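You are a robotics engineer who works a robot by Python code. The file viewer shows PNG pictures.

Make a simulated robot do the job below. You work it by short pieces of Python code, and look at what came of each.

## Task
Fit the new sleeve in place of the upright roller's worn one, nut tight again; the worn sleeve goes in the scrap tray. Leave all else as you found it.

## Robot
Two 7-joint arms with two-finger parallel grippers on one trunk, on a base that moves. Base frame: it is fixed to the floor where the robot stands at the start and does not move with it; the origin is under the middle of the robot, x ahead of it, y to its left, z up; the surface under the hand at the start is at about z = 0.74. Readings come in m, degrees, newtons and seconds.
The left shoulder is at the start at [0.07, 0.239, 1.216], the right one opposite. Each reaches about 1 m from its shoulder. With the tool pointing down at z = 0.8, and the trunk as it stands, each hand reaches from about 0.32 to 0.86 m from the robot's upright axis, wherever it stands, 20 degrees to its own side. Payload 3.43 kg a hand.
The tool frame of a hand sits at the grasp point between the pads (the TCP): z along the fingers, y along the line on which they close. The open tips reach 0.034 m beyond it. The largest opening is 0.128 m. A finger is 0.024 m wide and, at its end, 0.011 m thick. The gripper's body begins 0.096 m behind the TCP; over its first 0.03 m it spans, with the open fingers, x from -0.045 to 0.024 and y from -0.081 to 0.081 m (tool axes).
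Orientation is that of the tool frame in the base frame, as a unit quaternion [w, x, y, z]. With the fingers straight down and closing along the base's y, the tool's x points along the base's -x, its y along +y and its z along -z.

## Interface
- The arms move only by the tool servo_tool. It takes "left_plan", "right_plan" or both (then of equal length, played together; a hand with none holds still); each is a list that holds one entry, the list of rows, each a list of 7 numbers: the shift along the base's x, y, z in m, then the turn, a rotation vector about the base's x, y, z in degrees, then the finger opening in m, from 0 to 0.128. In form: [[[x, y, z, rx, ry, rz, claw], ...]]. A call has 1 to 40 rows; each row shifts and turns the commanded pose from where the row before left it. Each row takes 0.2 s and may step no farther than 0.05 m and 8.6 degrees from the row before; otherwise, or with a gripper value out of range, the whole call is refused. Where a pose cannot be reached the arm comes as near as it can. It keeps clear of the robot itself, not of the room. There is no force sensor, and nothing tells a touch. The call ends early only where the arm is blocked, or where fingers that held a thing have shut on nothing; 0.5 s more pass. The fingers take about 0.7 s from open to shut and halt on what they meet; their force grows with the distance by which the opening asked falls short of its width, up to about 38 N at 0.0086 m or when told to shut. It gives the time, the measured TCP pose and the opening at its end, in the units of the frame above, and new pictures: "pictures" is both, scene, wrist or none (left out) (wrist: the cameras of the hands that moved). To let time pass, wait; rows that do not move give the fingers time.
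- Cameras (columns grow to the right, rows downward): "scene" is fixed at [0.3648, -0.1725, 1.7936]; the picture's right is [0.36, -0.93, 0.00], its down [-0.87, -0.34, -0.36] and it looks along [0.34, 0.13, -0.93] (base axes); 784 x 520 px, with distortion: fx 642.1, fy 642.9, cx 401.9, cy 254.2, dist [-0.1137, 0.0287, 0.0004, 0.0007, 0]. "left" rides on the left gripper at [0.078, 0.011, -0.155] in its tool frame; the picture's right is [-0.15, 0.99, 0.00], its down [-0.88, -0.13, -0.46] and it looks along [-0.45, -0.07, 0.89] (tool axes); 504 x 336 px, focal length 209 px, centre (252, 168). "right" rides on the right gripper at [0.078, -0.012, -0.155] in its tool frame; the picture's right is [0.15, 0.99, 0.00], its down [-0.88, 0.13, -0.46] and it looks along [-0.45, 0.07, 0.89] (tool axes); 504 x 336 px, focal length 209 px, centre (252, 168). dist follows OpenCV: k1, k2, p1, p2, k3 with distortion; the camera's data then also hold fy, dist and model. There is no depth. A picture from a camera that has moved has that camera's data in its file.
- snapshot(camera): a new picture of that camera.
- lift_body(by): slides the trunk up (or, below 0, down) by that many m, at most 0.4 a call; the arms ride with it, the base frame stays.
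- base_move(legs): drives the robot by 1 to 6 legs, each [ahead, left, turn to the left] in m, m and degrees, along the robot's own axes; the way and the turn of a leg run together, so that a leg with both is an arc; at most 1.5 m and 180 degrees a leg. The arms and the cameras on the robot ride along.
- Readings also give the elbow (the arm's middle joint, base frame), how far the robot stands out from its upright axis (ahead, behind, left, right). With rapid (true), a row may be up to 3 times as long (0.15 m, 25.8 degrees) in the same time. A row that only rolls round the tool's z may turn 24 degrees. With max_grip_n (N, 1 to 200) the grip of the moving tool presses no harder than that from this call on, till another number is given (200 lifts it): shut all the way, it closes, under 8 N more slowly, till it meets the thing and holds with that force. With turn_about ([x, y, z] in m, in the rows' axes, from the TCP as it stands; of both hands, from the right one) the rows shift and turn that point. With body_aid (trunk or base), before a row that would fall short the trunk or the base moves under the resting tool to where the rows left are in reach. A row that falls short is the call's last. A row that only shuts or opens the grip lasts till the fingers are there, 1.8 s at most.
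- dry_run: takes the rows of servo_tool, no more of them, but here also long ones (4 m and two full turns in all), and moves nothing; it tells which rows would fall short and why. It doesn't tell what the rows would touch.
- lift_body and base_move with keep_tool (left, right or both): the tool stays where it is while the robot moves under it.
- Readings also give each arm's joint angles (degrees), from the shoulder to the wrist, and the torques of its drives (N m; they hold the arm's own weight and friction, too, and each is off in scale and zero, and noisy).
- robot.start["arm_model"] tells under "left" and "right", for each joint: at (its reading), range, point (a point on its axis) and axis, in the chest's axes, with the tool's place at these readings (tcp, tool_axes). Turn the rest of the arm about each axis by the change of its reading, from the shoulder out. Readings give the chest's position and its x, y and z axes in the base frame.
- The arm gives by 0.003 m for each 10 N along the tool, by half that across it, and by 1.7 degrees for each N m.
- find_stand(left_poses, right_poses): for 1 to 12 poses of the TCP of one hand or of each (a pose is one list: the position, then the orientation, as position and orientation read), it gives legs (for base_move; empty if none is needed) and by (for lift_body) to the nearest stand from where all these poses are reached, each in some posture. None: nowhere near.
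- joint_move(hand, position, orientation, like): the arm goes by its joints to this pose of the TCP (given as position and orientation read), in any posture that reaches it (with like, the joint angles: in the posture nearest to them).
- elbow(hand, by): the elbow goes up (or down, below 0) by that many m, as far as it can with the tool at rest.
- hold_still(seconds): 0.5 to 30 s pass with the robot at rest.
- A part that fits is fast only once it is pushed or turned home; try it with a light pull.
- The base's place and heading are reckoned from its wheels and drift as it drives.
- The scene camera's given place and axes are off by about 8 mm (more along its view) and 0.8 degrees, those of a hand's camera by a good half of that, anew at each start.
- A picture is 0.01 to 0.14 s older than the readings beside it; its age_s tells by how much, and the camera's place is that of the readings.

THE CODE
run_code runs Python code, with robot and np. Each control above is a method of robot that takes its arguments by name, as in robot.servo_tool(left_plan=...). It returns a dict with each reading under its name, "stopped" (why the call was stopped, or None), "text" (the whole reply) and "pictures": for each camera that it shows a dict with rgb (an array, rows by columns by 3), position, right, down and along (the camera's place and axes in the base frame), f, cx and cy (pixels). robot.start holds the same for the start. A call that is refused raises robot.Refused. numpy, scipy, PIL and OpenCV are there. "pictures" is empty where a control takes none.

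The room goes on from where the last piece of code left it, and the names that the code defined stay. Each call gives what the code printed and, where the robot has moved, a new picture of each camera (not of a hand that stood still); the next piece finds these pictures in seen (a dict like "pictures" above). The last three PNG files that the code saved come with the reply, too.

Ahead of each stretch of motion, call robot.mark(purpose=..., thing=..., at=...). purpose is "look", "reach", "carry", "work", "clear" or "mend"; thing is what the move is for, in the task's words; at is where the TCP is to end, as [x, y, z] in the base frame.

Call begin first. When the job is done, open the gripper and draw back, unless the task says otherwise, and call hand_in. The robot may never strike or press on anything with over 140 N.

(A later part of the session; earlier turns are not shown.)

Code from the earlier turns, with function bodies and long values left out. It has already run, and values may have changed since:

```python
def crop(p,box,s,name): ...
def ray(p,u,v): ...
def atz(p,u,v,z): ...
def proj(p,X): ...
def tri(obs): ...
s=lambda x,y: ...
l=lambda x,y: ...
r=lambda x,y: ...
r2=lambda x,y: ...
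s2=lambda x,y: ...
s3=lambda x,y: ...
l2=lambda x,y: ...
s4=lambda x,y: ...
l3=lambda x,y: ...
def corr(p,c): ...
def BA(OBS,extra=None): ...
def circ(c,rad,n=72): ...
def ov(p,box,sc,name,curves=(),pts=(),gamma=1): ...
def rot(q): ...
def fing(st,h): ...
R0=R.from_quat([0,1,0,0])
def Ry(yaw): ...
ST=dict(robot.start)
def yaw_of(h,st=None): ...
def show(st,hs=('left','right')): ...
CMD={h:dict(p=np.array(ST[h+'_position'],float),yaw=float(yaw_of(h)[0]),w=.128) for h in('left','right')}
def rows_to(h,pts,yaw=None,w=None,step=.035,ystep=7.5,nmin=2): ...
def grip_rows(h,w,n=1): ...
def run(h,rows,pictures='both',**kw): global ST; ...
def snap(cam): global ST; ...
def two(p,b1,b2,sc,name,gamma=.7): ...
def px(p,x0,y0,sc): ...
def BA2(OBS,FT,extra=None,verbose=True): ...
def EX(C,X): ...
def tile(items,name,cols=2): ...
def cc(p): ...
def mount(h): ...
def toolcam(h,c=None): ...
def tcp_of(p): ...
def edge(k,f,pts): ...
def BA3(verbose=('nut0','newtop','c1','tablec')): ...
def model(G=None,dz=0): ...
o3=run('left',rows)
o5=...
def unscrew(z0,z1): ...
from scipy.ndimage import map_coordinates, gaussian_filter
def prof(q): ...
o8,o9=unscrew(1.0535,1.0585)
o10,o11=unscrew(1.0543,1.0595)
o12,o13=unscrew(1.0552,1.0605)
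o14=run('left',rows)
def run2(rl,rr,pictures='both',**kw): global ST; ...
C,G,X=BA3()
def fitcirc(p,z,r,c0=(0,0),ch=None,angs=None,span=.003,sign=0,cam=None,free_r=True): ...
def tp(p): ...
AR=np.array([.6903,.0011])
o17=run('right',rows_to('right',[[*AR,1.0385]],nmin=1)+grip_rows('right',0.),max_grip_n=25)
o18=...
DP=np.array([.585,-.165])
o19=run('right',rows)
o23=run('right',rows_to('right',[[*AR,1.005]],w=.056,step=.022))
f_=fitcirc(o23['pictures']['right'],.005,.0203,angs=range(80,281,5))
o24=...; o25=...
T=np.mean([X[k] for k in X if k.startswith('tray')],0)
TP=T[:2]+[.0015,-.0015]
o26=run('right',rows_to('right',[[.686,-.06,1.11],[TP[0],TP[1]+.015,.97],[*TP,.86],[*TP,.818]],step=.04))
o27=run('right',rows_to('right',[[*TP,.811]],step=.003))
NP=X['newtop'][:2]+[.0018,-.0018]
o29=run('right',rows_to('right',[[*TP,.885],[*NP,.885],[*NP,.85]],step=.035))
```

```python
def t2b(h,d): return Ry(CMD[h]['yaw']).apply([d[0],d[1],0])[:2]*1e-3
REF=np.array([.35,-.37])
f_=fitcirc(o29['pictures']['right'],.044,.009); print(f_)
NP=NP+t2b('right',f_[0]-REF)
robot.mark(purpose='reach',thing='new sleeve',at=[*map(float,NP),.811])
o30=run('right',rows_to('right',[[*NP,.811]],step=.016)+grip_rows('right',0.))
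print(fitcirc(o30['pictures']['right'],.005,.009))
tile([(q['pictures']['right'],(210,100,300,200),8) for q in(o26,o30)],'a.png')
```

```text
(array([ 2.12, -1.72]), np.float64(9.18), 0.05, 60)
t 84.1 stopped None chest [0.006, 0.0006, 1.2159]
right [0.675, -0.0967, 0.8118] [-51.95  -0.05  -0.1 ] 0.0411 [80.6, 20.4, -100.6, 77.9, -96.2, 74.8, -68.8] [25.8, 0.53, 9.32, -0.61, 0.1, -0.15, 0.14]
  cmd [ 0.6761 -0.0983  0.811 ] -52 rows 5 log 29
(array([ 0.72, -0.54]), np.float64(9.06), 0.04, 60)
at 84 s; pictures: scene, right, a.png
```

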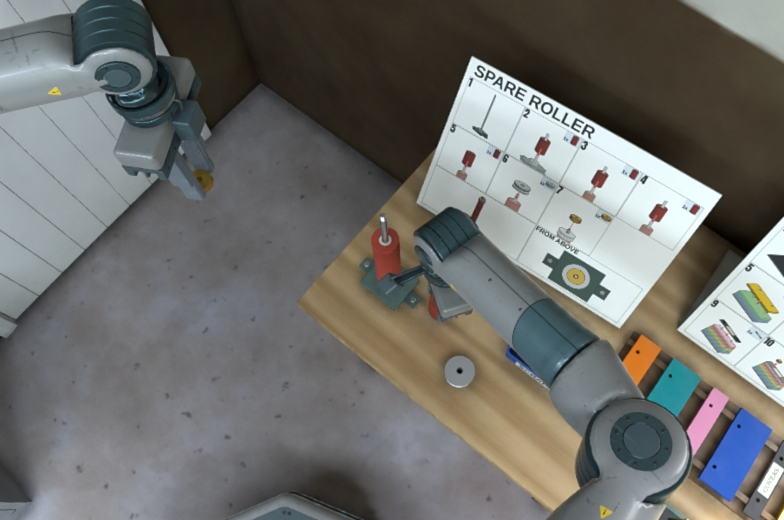

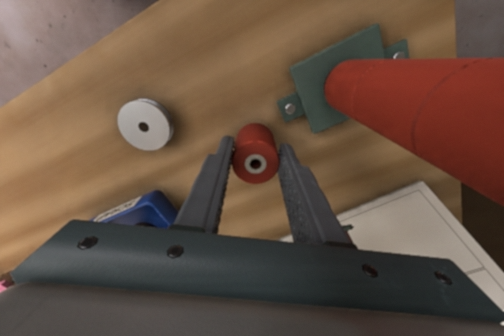

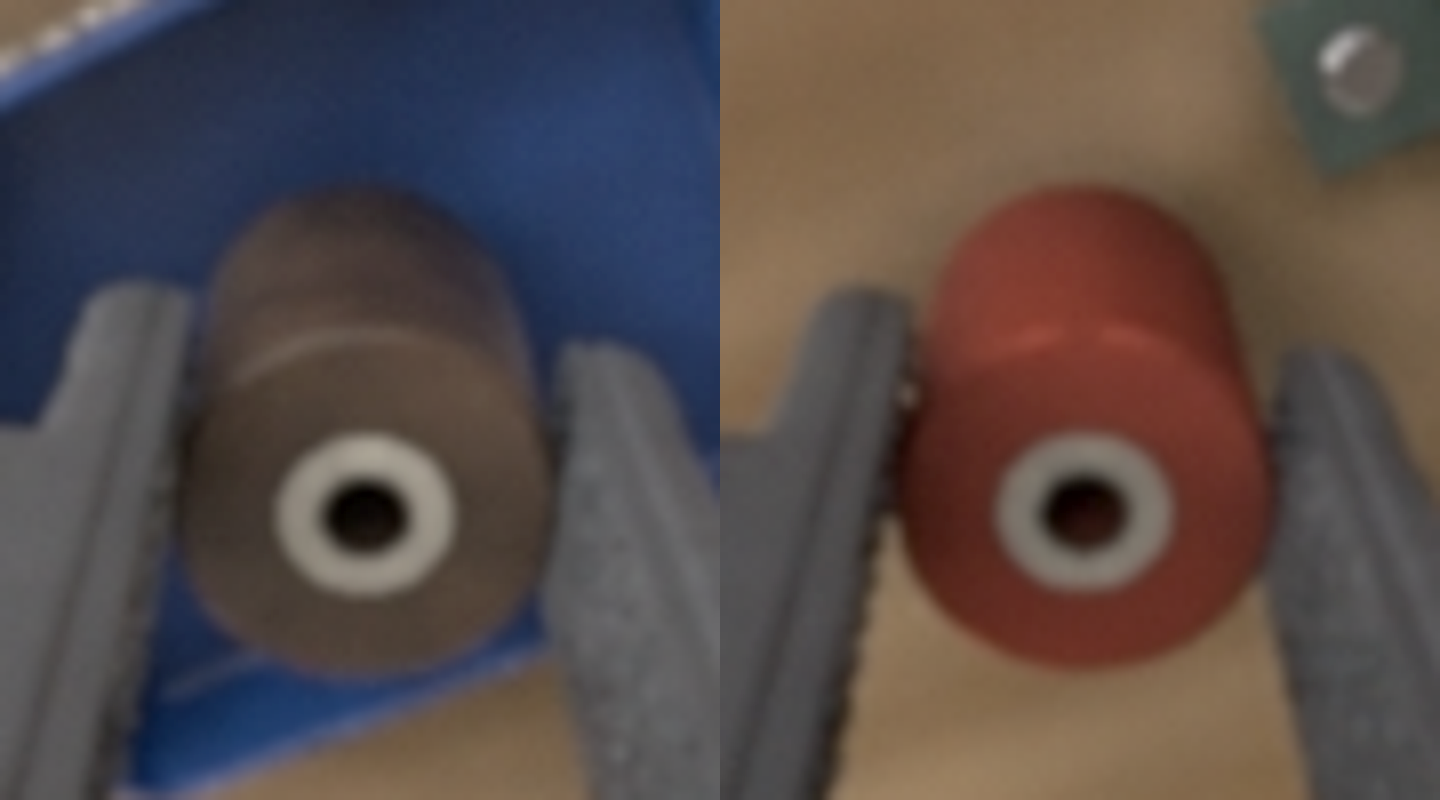

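```python
robot.mark(purpose='carry',thing='new sleeve',at=[*map(float,AR),1.105])
o31=run('right',rows_to('right',[[*NP,1.06],[NP[0]+.002,NP[1]+.02,1.122],[*AR,1.122],[*AR,1.105]],step=.036))
def pz(q,h='right'): return ((np.array(q[h+'_position'])+tcp_of(q['pictures'][h])[0])/2).round(4)
for q in(o25,o31):
    p=q['pictures']['right']; print(pz(q),'held',fitcirc(p,.005,.009),'below',fitcirc(p,1.105-.941,.009,angs=range(-110,111,5),ch=lambda im:im[...,2],sign=-1))
tile([(q['pictures']['right'],(210,90,300,190),7) for q in(o25,o31)]+[(q['pictures']['scene'],(350,185,420,260),9) for q in(o25,o31)],'a.png')
```

```text
t 87.4 stopped None chest [0.0052, 0.0001, 1.2166]
right [0.6901, 0.0014, 1.106] [-51.95  -0.05  -0.1 ] 0.0411 [102.6, 8.6, -91.3, 68.3, -78.9, 95.1, -68.0] [26.65, 1.7, 8.71, -2.25, 0.09, -0.2, 0.3]
  cmd [0.6903 0.0011 1.105 ] -52 rows 14 log 30
[0.6887 0.0031 1.1054] held (array([ 0.34, -0.37]), np.float64(9.19), 0.05, 60) below (array([-1.01, -0.14]), np.float64(9.6), 0.04, 45)
[0.6903 0.0024 1.1061] held (array([ 0.73, -0.53]), np.float64(9.09), 0.05, 60) below (array([ 0.12, -0.57]), np.float64(9.51), 0.12, 45)
at 87 s; pictures: scene, right, a.png
```

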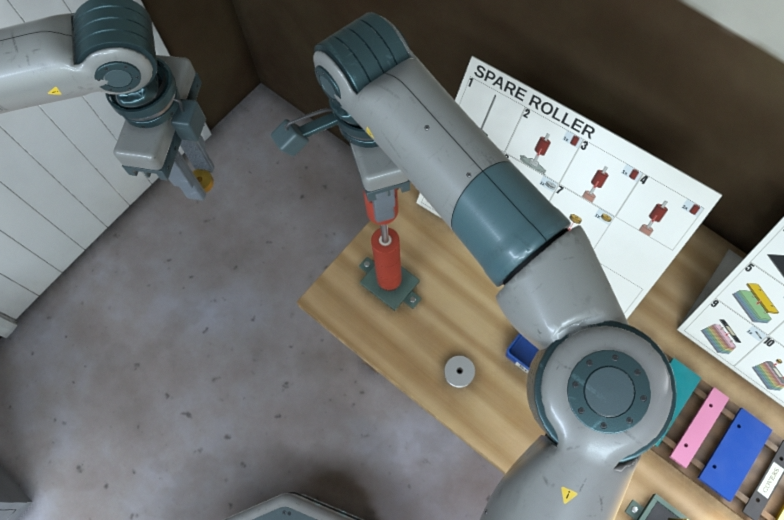

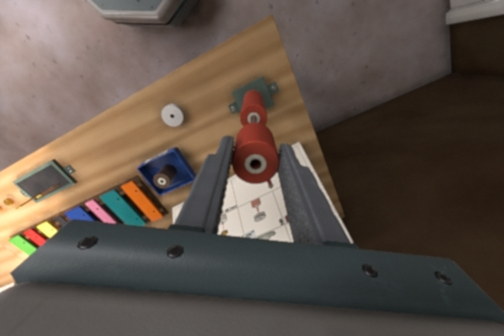

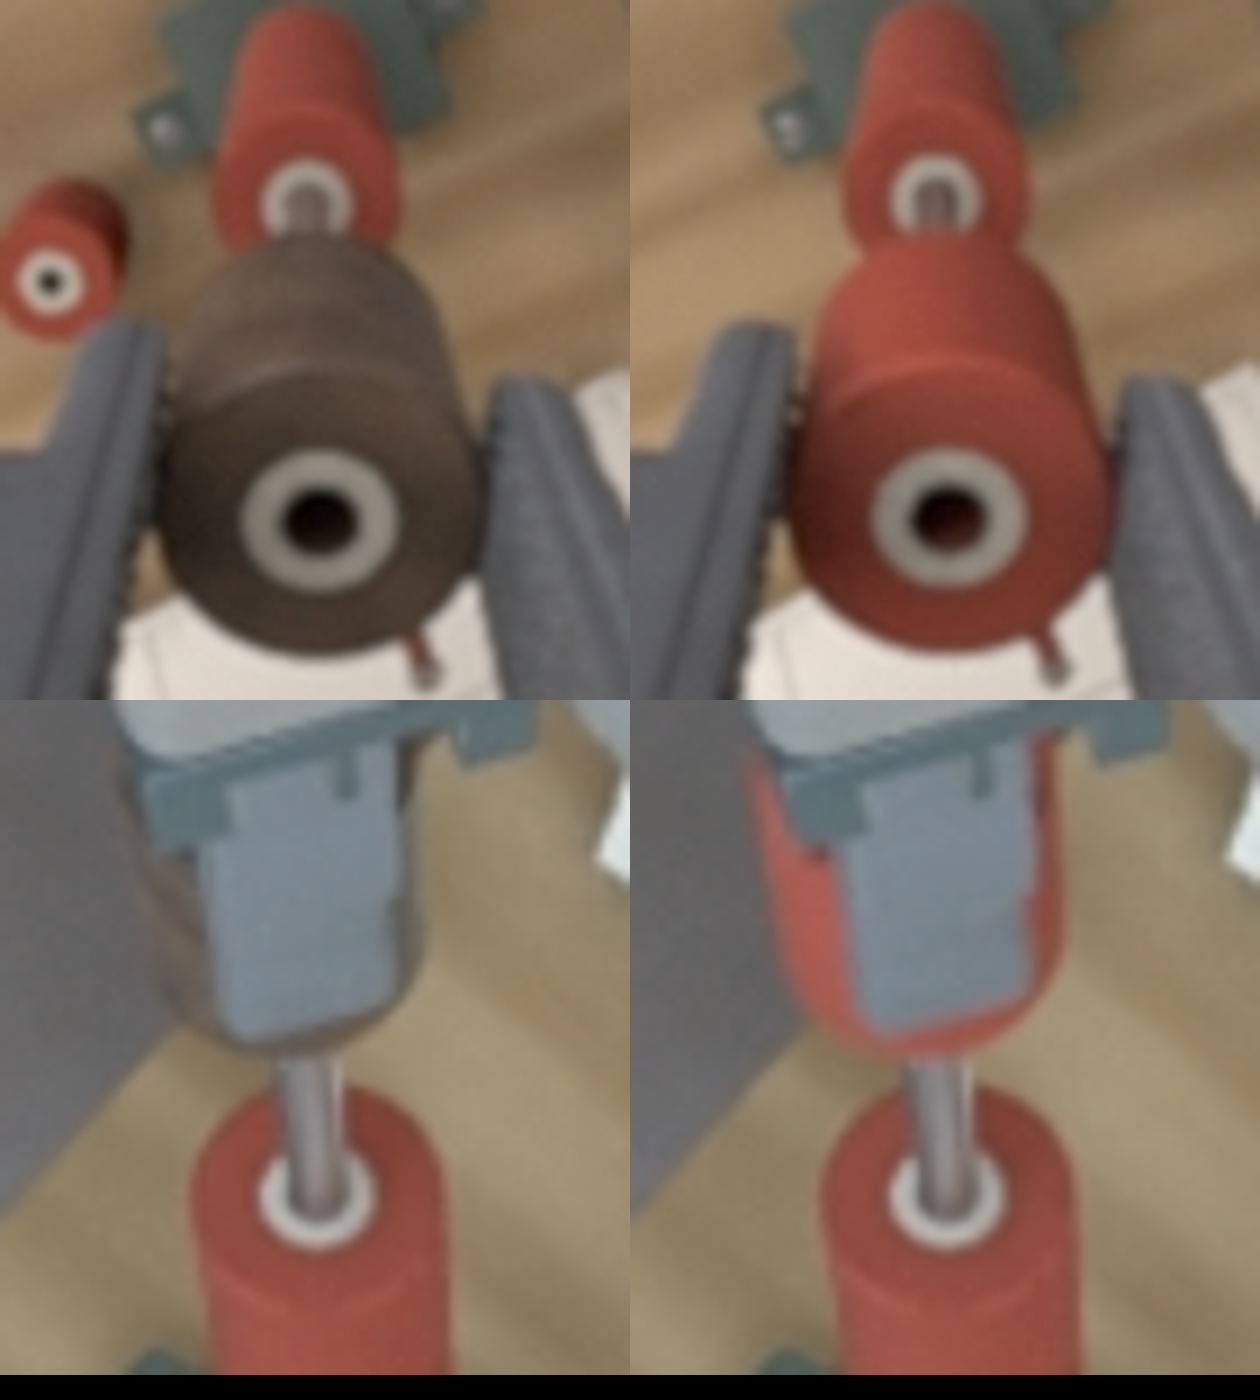

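```python
AR2=AR+t2b('right',[-.3,0])
robot.mark(purpose='carry',thing='new sleeve',at=[*map(float,AR2),1.005])
o32=run('right',rows_to('right',[[*AR2,1.087]],step=.004))
print(pz(o32))
if pz(o32)[2]<1.0895 and o32['right_joint torques'][0]>24.5:
    o33=run('right',rows_to('right',[[*AR2,1.0035]],step=.013))
    print(pz(o33),fitcirc(o33['pictures']['right'],.005,.009,angs=range(-120,121,5)))
tile([(q['pictures']['right'],(210,100,300,200),7) for q in(o24,ST)]+[(q['pictures']['scene'],(350,195,420,270),9) for q in(o24,ST)],'a.png')
```

```text
t 89.1 stopped None chest [0.0052, 0.0003, 1.2166]
right [0.6891, 0.0033, 1.0877] [-51.95  -0.05  -0.1 ] 0.0411 [101.3, 8.9, -91.8, 69.4, -79.8, 93.8, -67.5] [27.1, 1.7, 8.63, -2.04, 0.1, -0.14, 0.23]
  cmd [0.6905 0.0009 1.087 ] -52 rows 7 log 31
[0.6897 0.0029 1.0881]
t 91.3 stopped None chest [0.005, 0.001, 1.2184]
right [0.6876, 0.0036, 1.0069] [-51.95  -0.2   -0.16] 0.0411 [95.3, 9.6, -94.5, 71.8, -84.3, 88.3, -66.1] [23.77, 0.17, 6.99, -1.33, 0.11, -0.35, 0.22]
  cmd [0.6905 0.0009 1.0035] -52 rows 9 log 32
[0.6888 0.0033 1.0079] (array([ 0.67, -0.52]), np.float64(9.08), 0.05, 49)
at 91 s; pictures: scene, right, a.png
```

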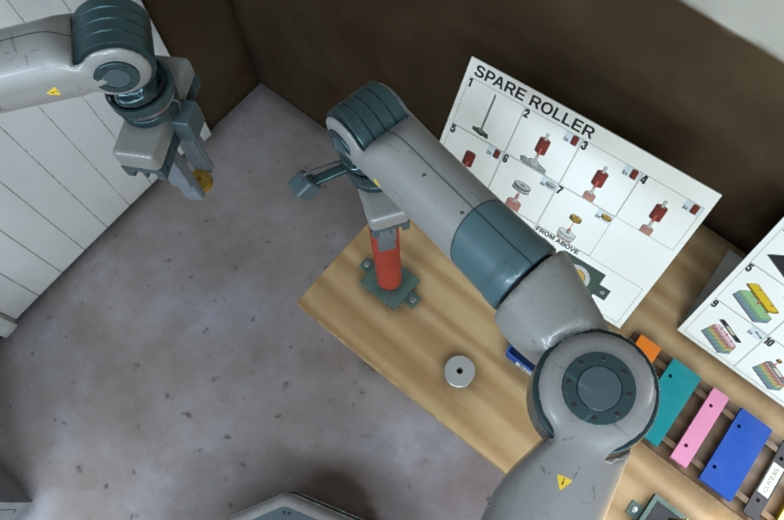

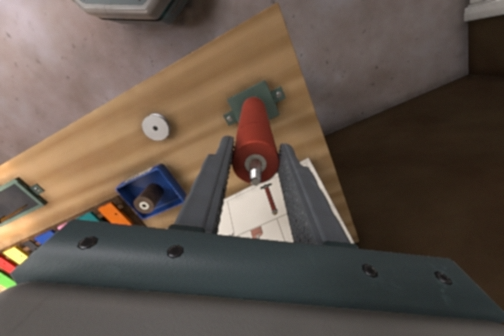

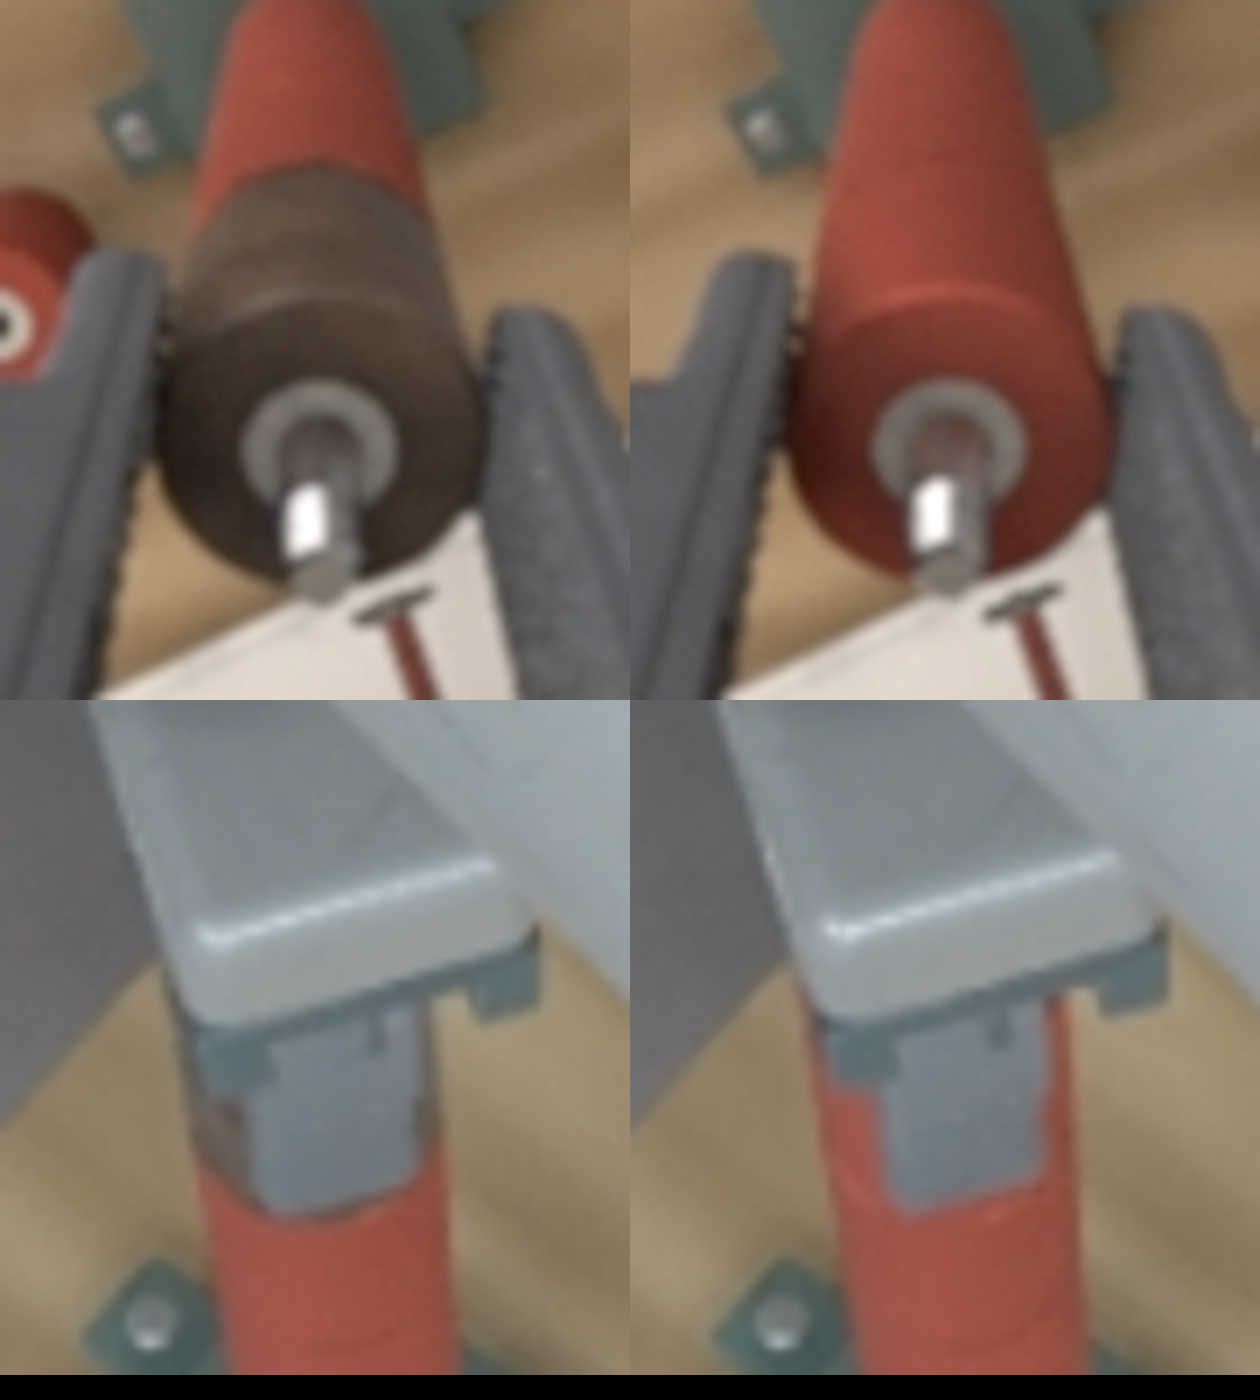

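```python
robot.mark(purpose='clear',thing='new sleeve',at=[*map(float,AR2),1.08])
o34=run('right',grip_rows('right',.064),pictures=None)
robot.mark(purpose='reach',thing='disc under the nut',at=[*map(float,DP),.80])
o35=run('right',rows_to('right',[[*AR2,1.095],[.60,-.14,1.06],[*DP,.95],[*DP,.80]],step=.04))
print(pz(o35))
for q,z in((o18,.0245),(o19,.0245),(o35,.0245+.016)):
    p=q['pictures']['right']; print(fitcirc(p,z,.005,span=.0025),fitcirc(p,z,.0253,angs=range(115,246,5),free_r=False))
tile([(o35['pictures']['right'],(210,100,300,190),8),(o35['pictures']['scene'],(350,195,420,265),10)],'a.png')
```

```text
t 92.0 stopped None chest [0.0054, 0.001, 1.2182]
right [0.6882, 0.0033, 1.0039] [-51.95  -0.2   -0.16] 0.0641 [95.1, 9.6, -94.6, 71.9, -84.4, 88.1, -66.0] [27.23, 1.66, 8.93, -1.55, 0.03, -0.12, 0.26]
  cmd [0.6905 0.0009 1.0035] -52 rows 1 log 33
t 95.6 stopped None chest [0.0056, 0.0007, 1.2158]
right [0.5829, -0.1633, 0.8004] [-51.95  -0.2   -0.16] 0.0641 [79.6, 33.8, -103.0, 100.3, -102.6, 73.5, -58.6] [21.79, 1.71, 9.03, 0.07, 0.01, -0.16, 0.32]
  cmd [ 0.585 -0.165  0.8  ] -52 rows 15 log 34
[ 0.5834 -0.1636  0.8008]
(array([-0.78, -0.18]), np.float64(5.12), 0.05, 60) (array([-0.1, -0.1]), 25.3, 0.13, 26)
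(array([-0.93, -0.09]), np.float64(4.83), 0.05, 60) (array([-0.61, -0.16]), 25.3, 0.05, 27)
(array([-0.85, -0.09]), np.float64(4.74), 0.08, 60) (array([-0.59, -0.1 ]), 25.3, 0.05, 27)
at 96 s; pictures: scene, right, a.png
```

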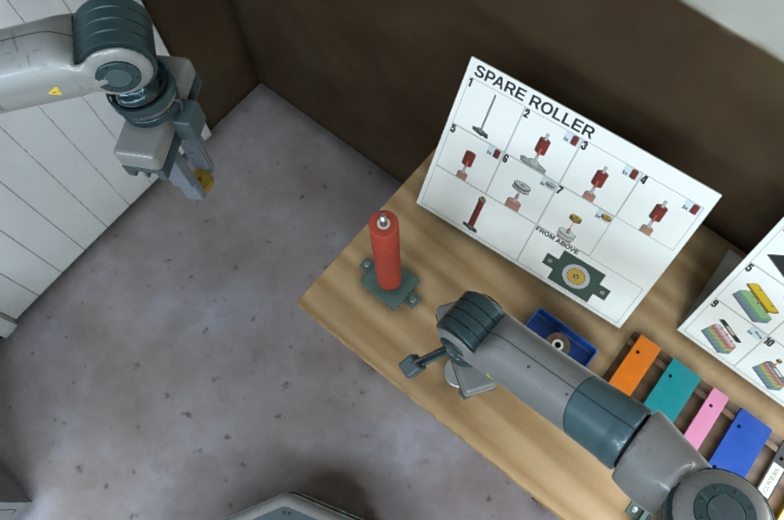

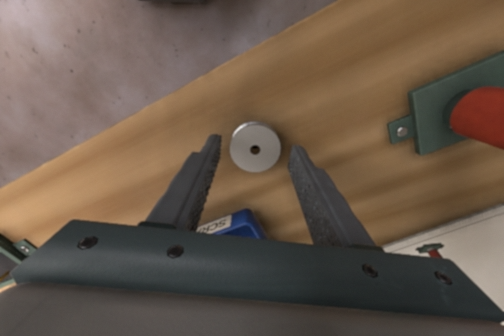

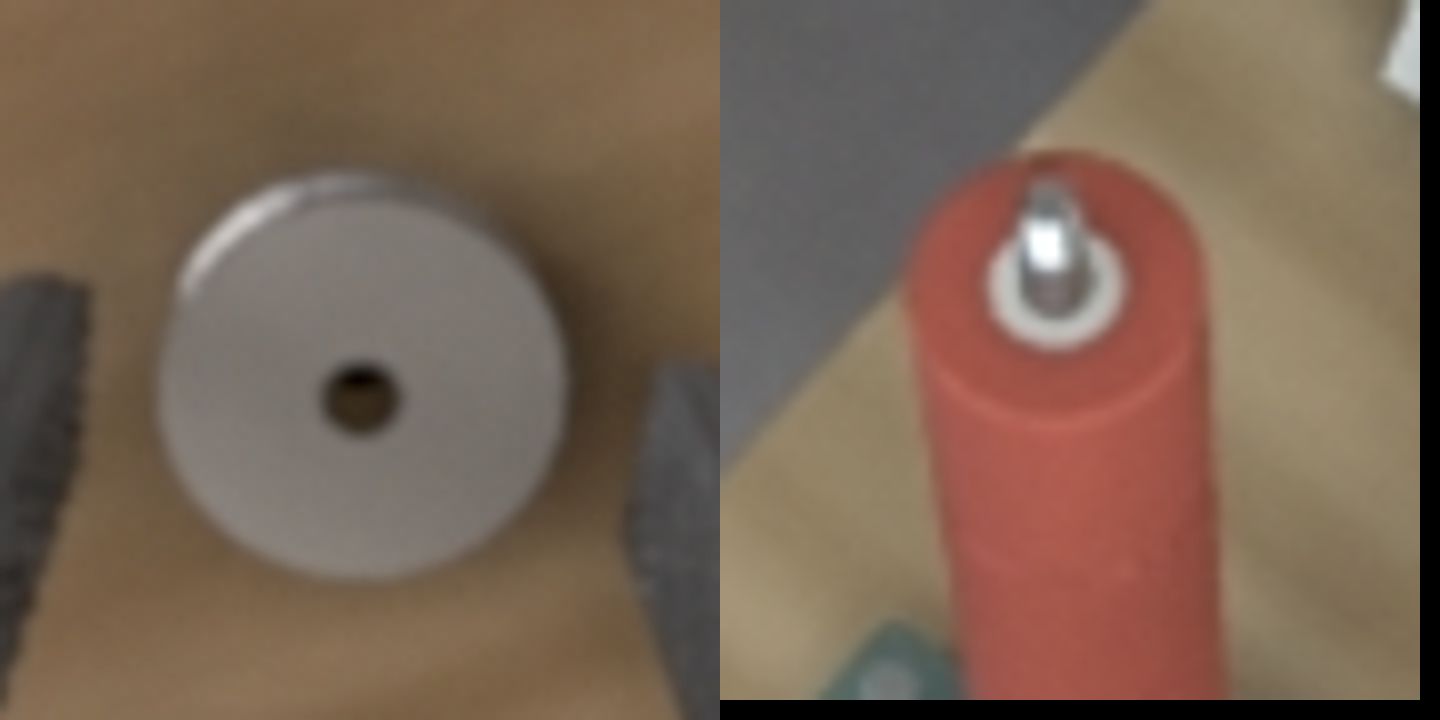

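```python
robot.mark(purpose='reach',thing='disc under the nut',at=[*map(float,DP),.7835])
o36=run('right',rows_to('right',[[*DP,.7835]],step=.009)+grip_rows('right',0.),pictures='wrist')
if .045<o36['right_width']<.053:
    robot.mark(purpose='carry',thing='disc under the nut',at=[*map(float,AR),1.0385])
    o37=run('right',rows_to('right',[[*DP,.93],[.60,-.14,1.05],[.668,-.035,1.10],[*AR,1.095],[*AR,1.077]],step=.04))
    for q in(o18,o36,o37):
        p=q['pictures']['right']; print(pz(q),fitcirc(p,.0245,.005,span=.0025),fitcirc(p,.0245,.0253,angs=range(115,246,5),free_r=False))
    tile([(q['pictures']['right'],(210,80,300,185),7) for q in(o18,o37)]+[(q['pictures']['scene'],(350,185,420,260),9) for q in(o18,o37)],'a.png')
```

```text
t 97.2 stopped None chest [0.0056, 0.0007, 1.2158]
right [0.5824, -0.1645, 0.7833] [-51.95  -0.05  -0.1 ] 0.0493 [78.2, 33.5, -103.4, 99.2, -103.7, 72.4, -58.9] [23.23, 0.96, 9.98, 1.37, 0.25, 0.12, 0.16]
  cmd [ 0.585  -0.165   0.7835] -52 rows 3 log 35
t 100.6 stopped None chest [0.0059, 0.0022, 1.2139]
right [0.6871, 0.0029, 1.0778] [-51.95  -0.05  -0.1 ] 0.0493 [101.0, 9.2, -92.8, 70.1, -79.8, 92.7, -67.1] [26.73, 0.73, 8.83, -2.33, 0.02, -0.16, 0.14]
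  cmd [0.6903 0.0011 1.077 ] -52 rows 14 log 36
[0.688  0.0019 1.0749] (array([-0.78, -0.18]), np.float64(5.12), 0.05, 60) (array([-0.1, -0.1]), 25.3, 0.13, 26)
[ 0.5832 -0.1643  0.7838] (array([-1.02,  0.04]), np.float64(4.86), 0.05, 60) (array([-0.97, -0.08]), 25.3, 0.05, 27)
[0.6882 0.0026 1.0783] (array([-0.8 , -0.14]), np.float64(5.29), 0.08, 60) (array([-0.38, -0.08]), 25.3, 0.07, 26)
at 101 s; pictures: scene, right, a.png
```

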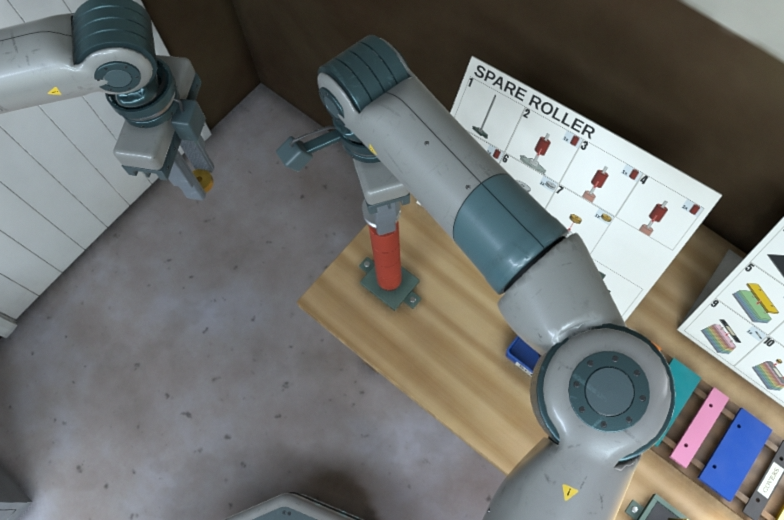

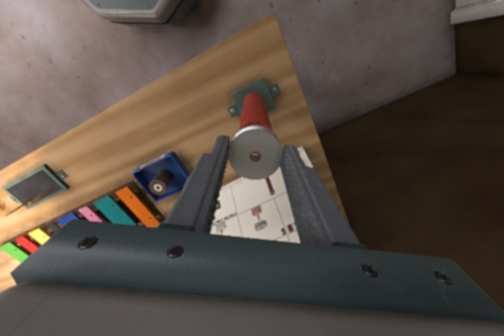

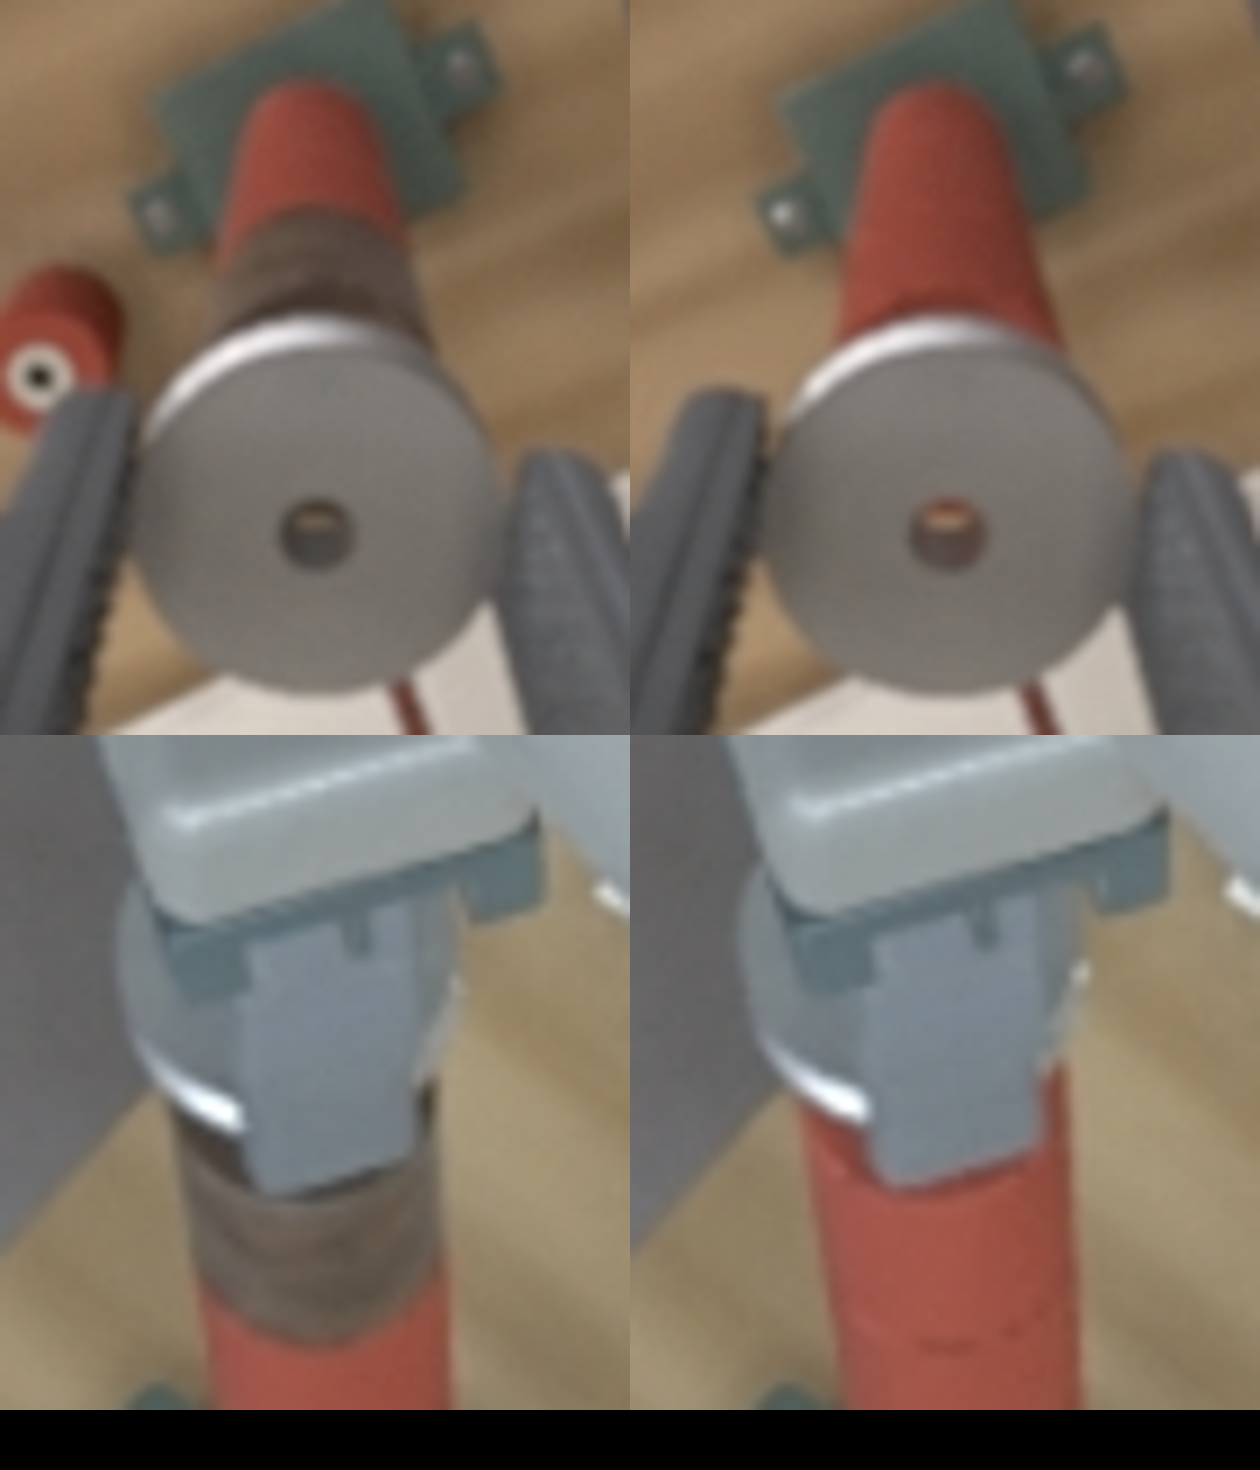

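```python
AR3=AR+t2b('right',[-.6,0])
o38=run('right',rows_to('right',[[*AR3,1.072],[*AR3,1.059]],step=.004))
print(pz(o38))
if pz(o38)[2]<1.0615 and o38['right_joint torques'][0]>24.5:
    o39=run('right',rows_to('right',[[*AR3,1.0365]],step=.007))
    print(pz(o39))
tile([(q['pictures']['right'],(210,100,300,190),7) for q in(o17,ST)]+[(q['pictures']['scene'],(350,195,420,265),9) for q in(o17,ST)],'a.png')
```

```text
t 102.7 stopped None chest [0.006, 0.0023, 1.2139]
right [0.6899, 0.0035, 1.06] [-51.95  -0.05  -0.1 ] 0.0493 [99.6, 9.3, -93.3, 70.4, -80.8, 91.5, -67.0] [27.42, 1.79, 8.76, -2.12, 0.04, -0.09, 0.15]
  cmd [0.6907 0.0006 1.059 ] -52 rows 7 log 37
[0.6893 0.0029 1.0595]
t 104.2 stopped None chest [0.0056, 0.0019, 1.2139]
right [0.6894, 0.0027, 1.0374] [-51.95  -0.1   -0.21] 0.0493 [98.0, 9.3, -94.1, 70.9, -81.9, 90.1, -66.7] [26.66, 0.58, 9.25, -2.27, 0.14, -0.7, 0.2]
  cmd [0.6907 0.0006 1.0365] -52 rows 6 log 38
[0.6898 0.0023 1.0377]
at 104 s; pictures: scene, right, a.png
```

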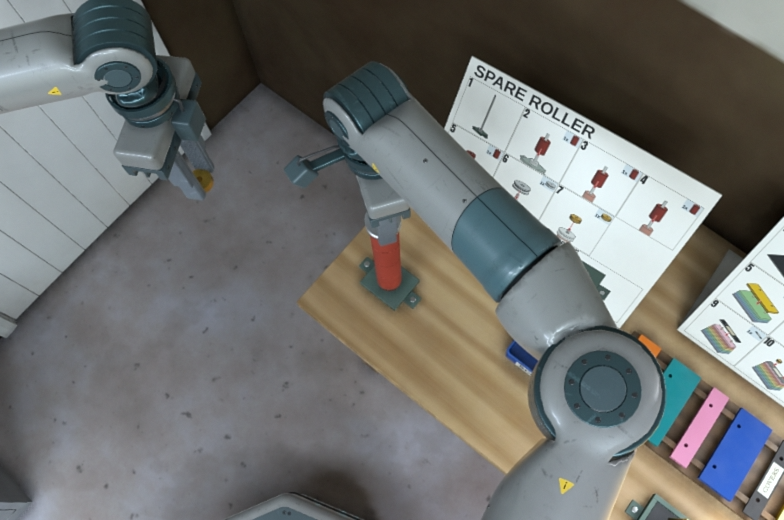

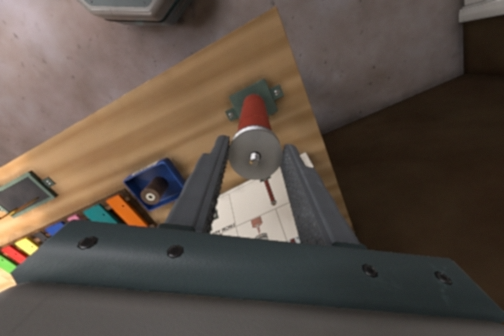

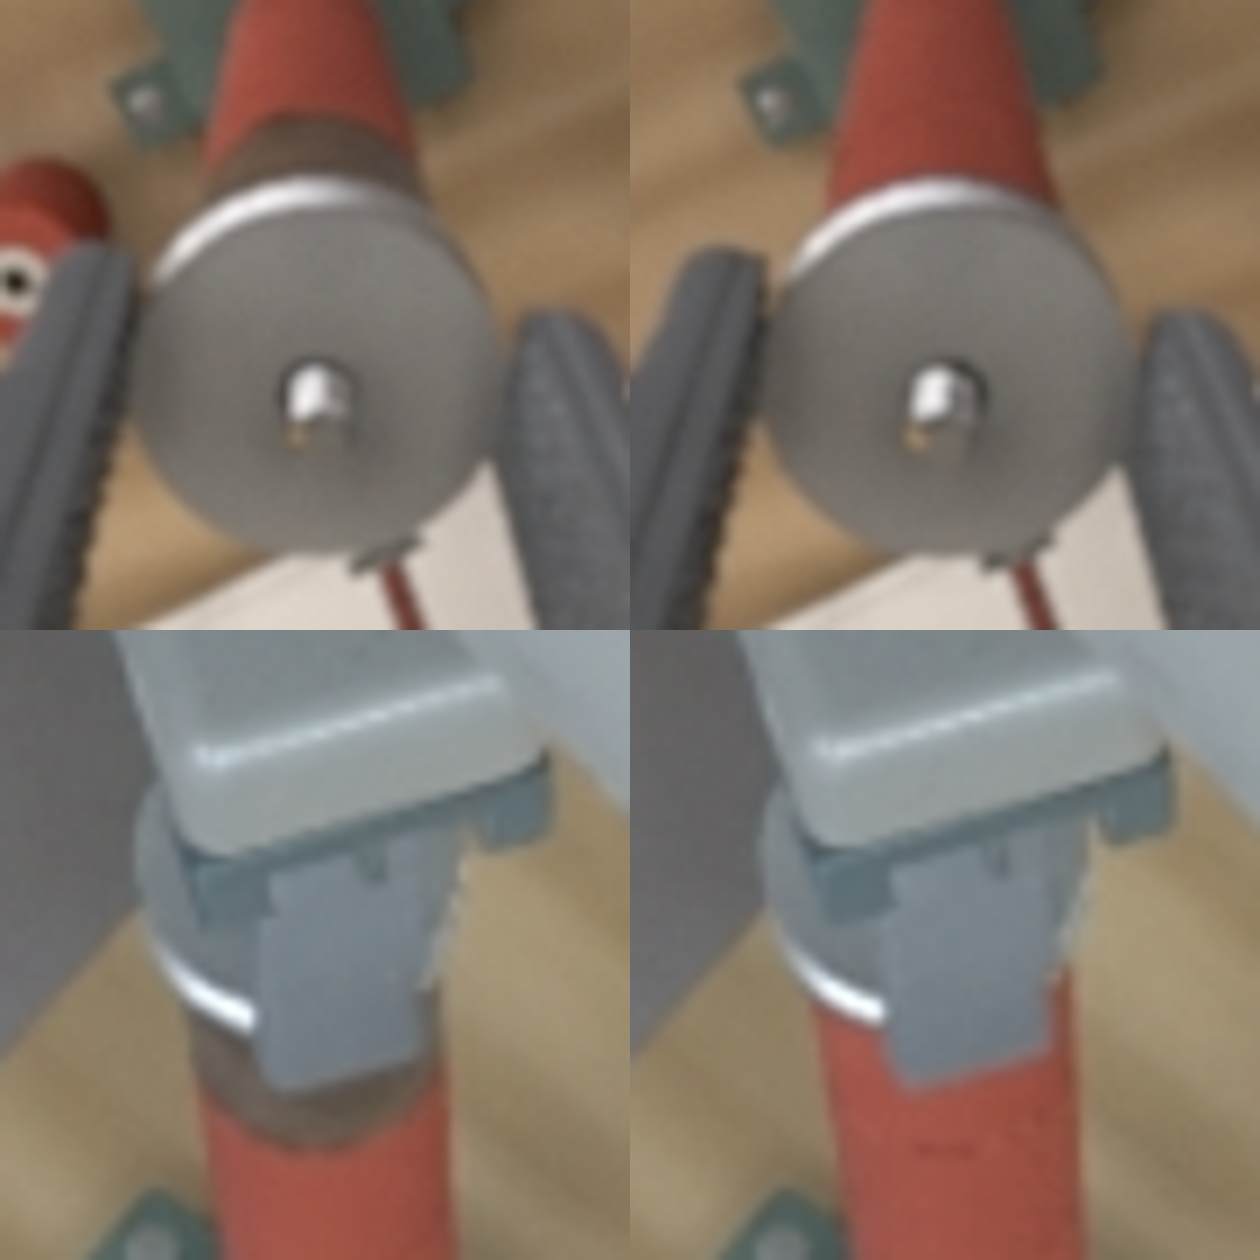

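```python
robot.mark(purpose='clear',thing='disc under the nut',at=[.565,-.245,1.15])
o40=run('right',grip_rows('right',.066),pictures=None)
robot.mark(purpose='carry',thing='nut',at=[.6908,.0014,1.072])
rr=rows_to('right',[[*AR3,1.105],[.565,-.245,1.15]],step=.04)
rl=grip_rows('left',0.,5)+rows_to('left',[[.6908,.0014,1.10],[.6908,.0014,1.072]],step=.03)
o41=run2(rl,rr)
print(pz(o14,'left'),pz(o41,'left'))
tile([(q['pictures']['left'],(205,80,295,185),7) for q in(o14,o41)]+[(q['pictures']['scene'],(350,185,420,260),9) for q in(o14,o41)],'a.png')
ov(o41['pictures']['right'],(404,10,504,110),9,'b.png',gamma=.8)
```

```text
t 105.0 stopped None chest [0.0059, 0.0023, 1.2139]
right [0.6901, 0.0012, 1.0378] [-51.95  -0.05  -0.36] 0.0663 [97.9, 9.3, -94.1, 70.8, -81.9, 90.1, -66.8] [27.52, 1.38, 9.07, -1.79, 0.05, -0.16, 0.3]
  cmd [0.6907 0.0006 1.0365] -52 rows 1 log 39
t 109.5 stopped None chest [0.0065, -0.001, 1.2155]
left [0.6897, 0.0005, 1.0708] [-78.23  -0.07  -0.09] 0.0288 [106.8, 8.7, -105.0, 70.3, -70.1, 84.2, 160.1] [28.28, 0.63, 7.98, -3.75, 0.26, 0.07, 0.43]
right [0.5641, -0.2426, 1.1494] [-52.05  -0.05  -0.1 ] 0.0663 [108.7, 45.1, -88.9, 106.1, -73.4, 100.0, -65.5] [20.27, -2.53, 9.43, -2.54, 0.21, -0.07, 0.21]
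  cmd {'left': {'p': array([0.6908, 0.0014, 1.072 ]), 'yaw': 282, 'w': 0.0}, 'right': {'p': array([ 0.565, -0.245,  1.15 ]), 'yaw': -52, 'w': 0.066}} rows 16 log 40
[0.6898 0.0003 1.0698] [0.6896 0.0013 1.0713]
at 110 s; pictures: scene, right, left, a.png, b.png
```

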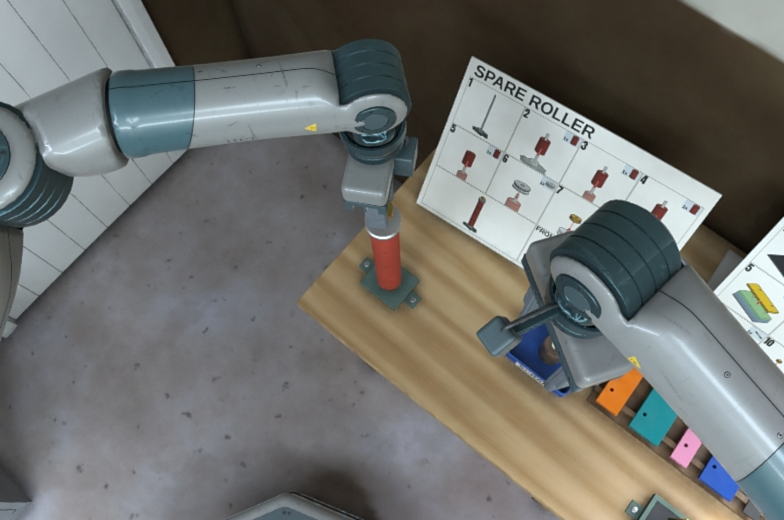

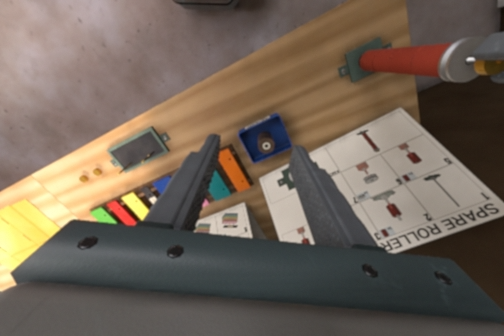

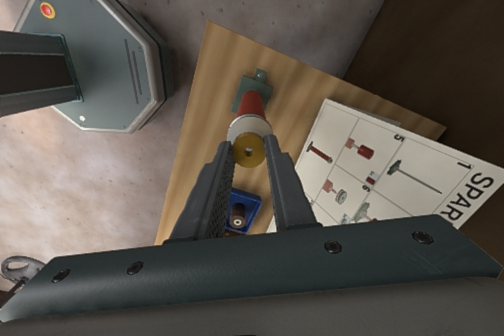

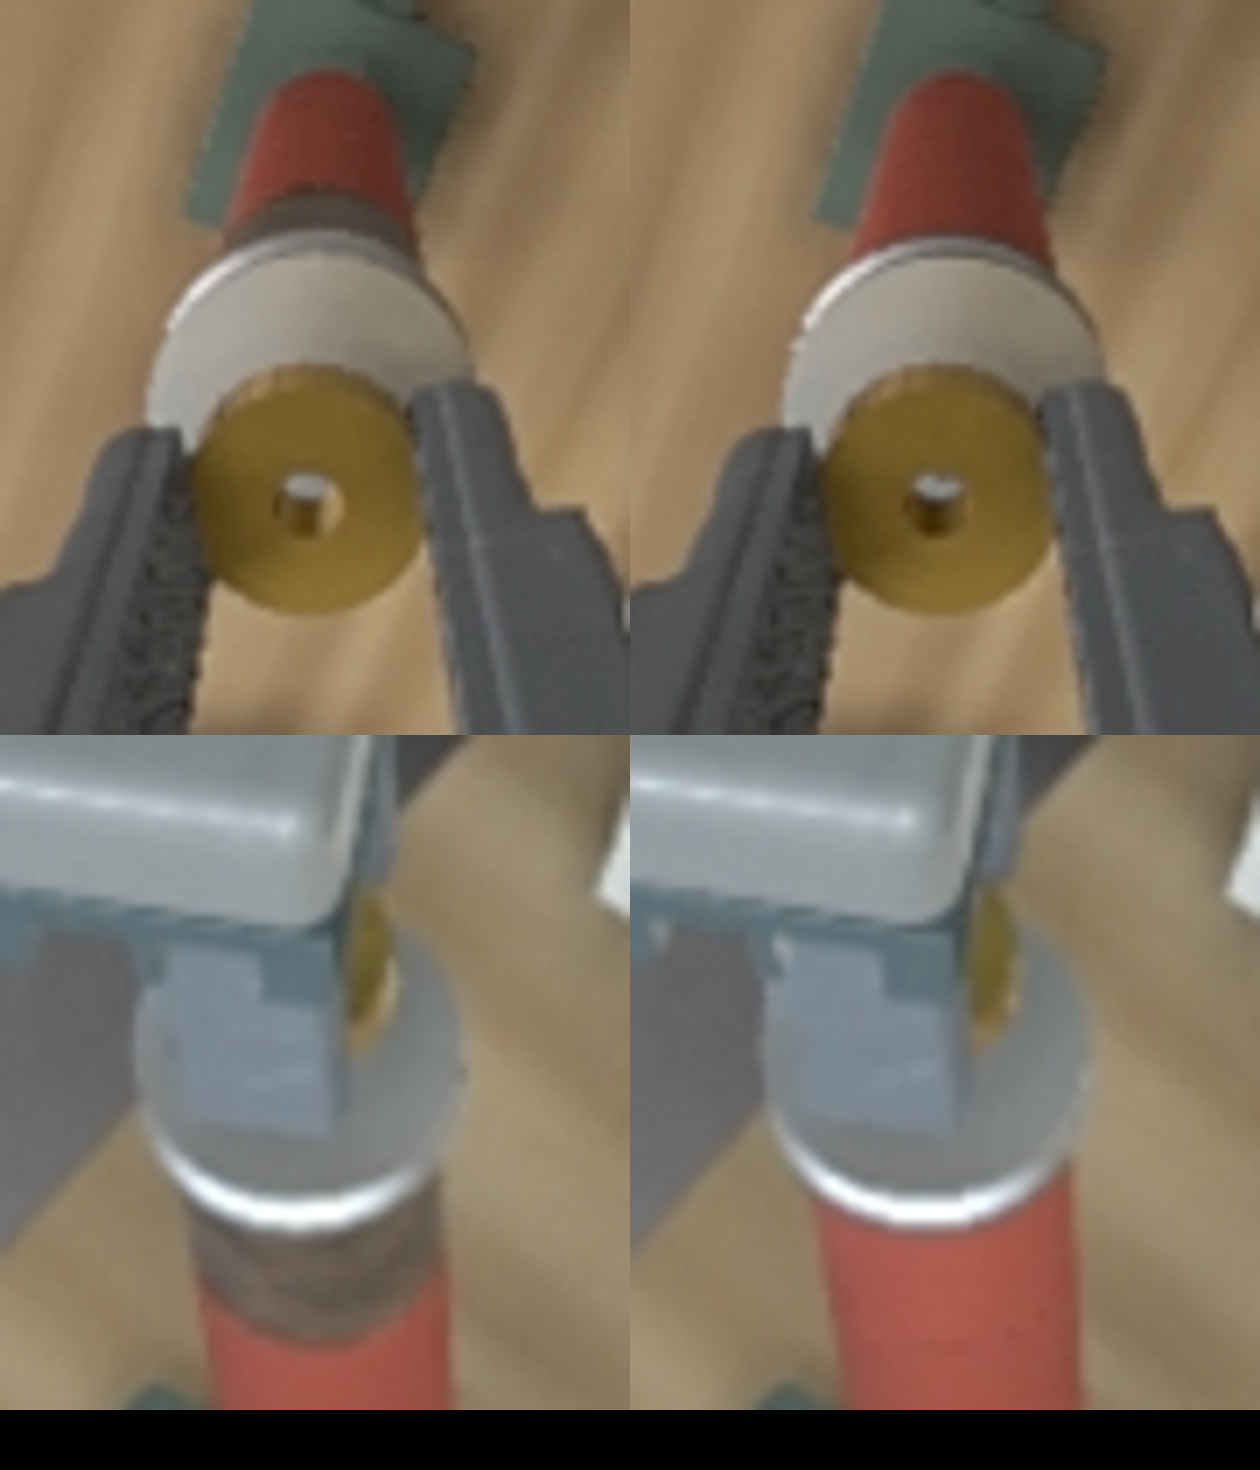

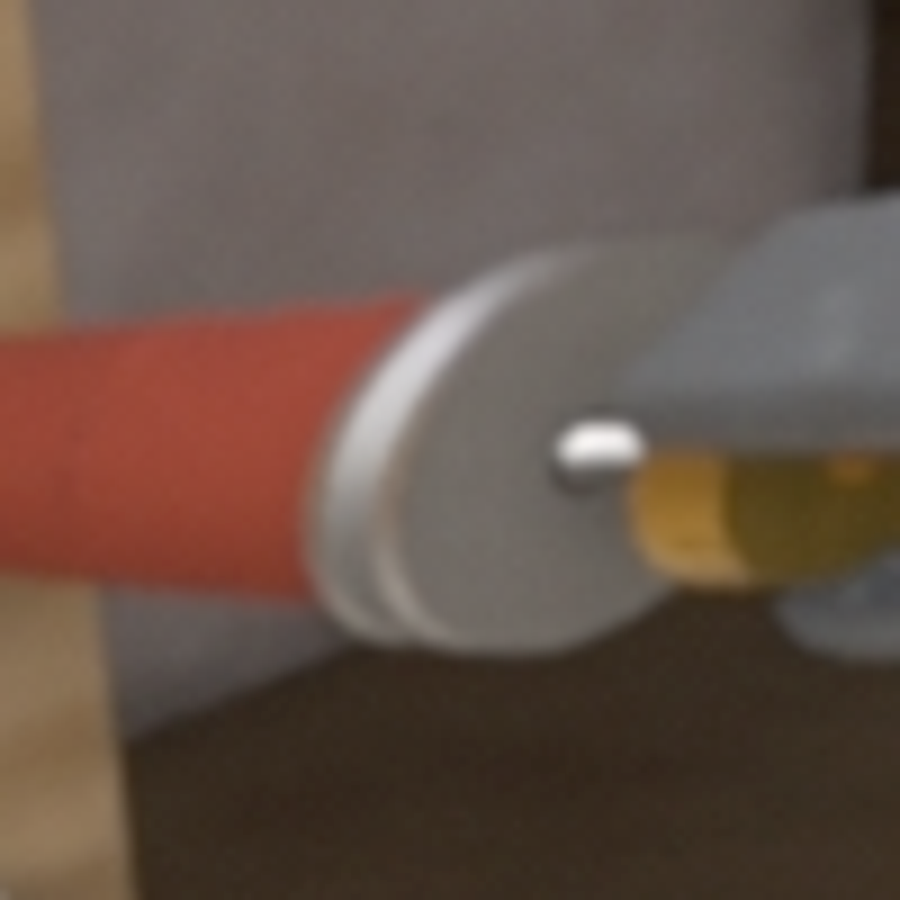

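```python
def midline(p,vs):
    im=p['rgb'].astype(float); a=(im[...,0]-im[...,1])/(im[...,0]+im[...,1]+1); out=[]
    for v in vs:
        u=np.arange(230,273,.05); g=np.gradient(map_coordinates(a,[0*u+v,u],order=3,prefilter=False))
        out.append((u[np.argmax(g)]+u[np.argmin(g)])/2)
    return np.array(out)
for q,n in((o3,'o3'),(o5,'o5'),(o9,'o9'),(o11,'o11'),(o13,'o13'),(o14,'o14'),(o41,'now')):
    p=q['pictures']['left']; vs=np.arange(100,109); ml=midline(p,vs); z=pz(q,'left')[2]
    Y=atz(toolcam('left'),ml.mean(),104,z-.83)
    print(n,ml.mean().round(2),(Y*1e3).round(2),fitcirc(p,.0215,.016,c0=(.001,0),angs=range(120,241,5),ch=lambda im:(im[...,1]-im[...,2])/(im[...,1]+im[...,2]),sign=-1,free_r=False),yaw_of('left',q).round(2),(tcp_of(p)[1]*R0.inv()).as_euler('ZYX',degrees=True).round(2))
```

```text
o3 250.05 [  8.54   1.89 222.  ] (array([2.4, 0.6]), 16.0, 0.11, 25) [-47.9    0.26   0.01] [-47.78   0.12   0.06]
o5 249.65 [  8.33   1.15 223.8 ] (array([1.74, 0.64]), 16.0, 0.07, 25) [-78.39  -0.02   0.16] [-78.23   0.01   0.15]
o9 249.5 [  7.98   0.82 226.  ] (array([3.21, 0.18]), 16.0, 0.19, 25) [-78.56  -0.19   0.31] [-78.44  -0.14   0.28]
o11 249.5 [  8.01   0.82 225.8 ] (array([2.98, 0.41]), 16.0, 0.24, 25) [-78.23  -0.34   0.13] [-78.12  -0.35   0.22]
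o13 250.28 [  7.31   2.09 228.6 ] (array([3.39, 0.2 ]), 16.0, 0.22, 25) [-78.23  -0.48  -0.05] [-77.98  -0.39  -0.09]
code39:11: RuntimeWarning: invalid value encountered in divide
  print(n,ml.mean().round(2),(Y*1e3).round(2),fitcirc(p,.0215,.016,c0=(.001,0),angs=range(120,241,5),ch=lambda im:(im[...,1]-im[...,2])/(im[...,1]+im[...,2]),sign=-1,free_r=False),yaw_of('left',q).round(2),(tcp_of(p)[1]*R0.inv()).as_euler('ZYX',degrees=True).round(2))
o14 250.63 [  5.23   2.39 239.8 ] (array([3.41, 0.25]), 16.0, 0.16, 25) [-78.23  -0.06  -0.25] [-78.12  -0.    -0.21]
now 250.73 [  4.94   2.54 241.3 ] (array([3.4 , 0.17]), 16.0, 0.13, 25) [-78.23  -0.07  -0.09] [-78.29  -0.    -0.29]
at 110 s; pictures: none, as the robot has not moved
```

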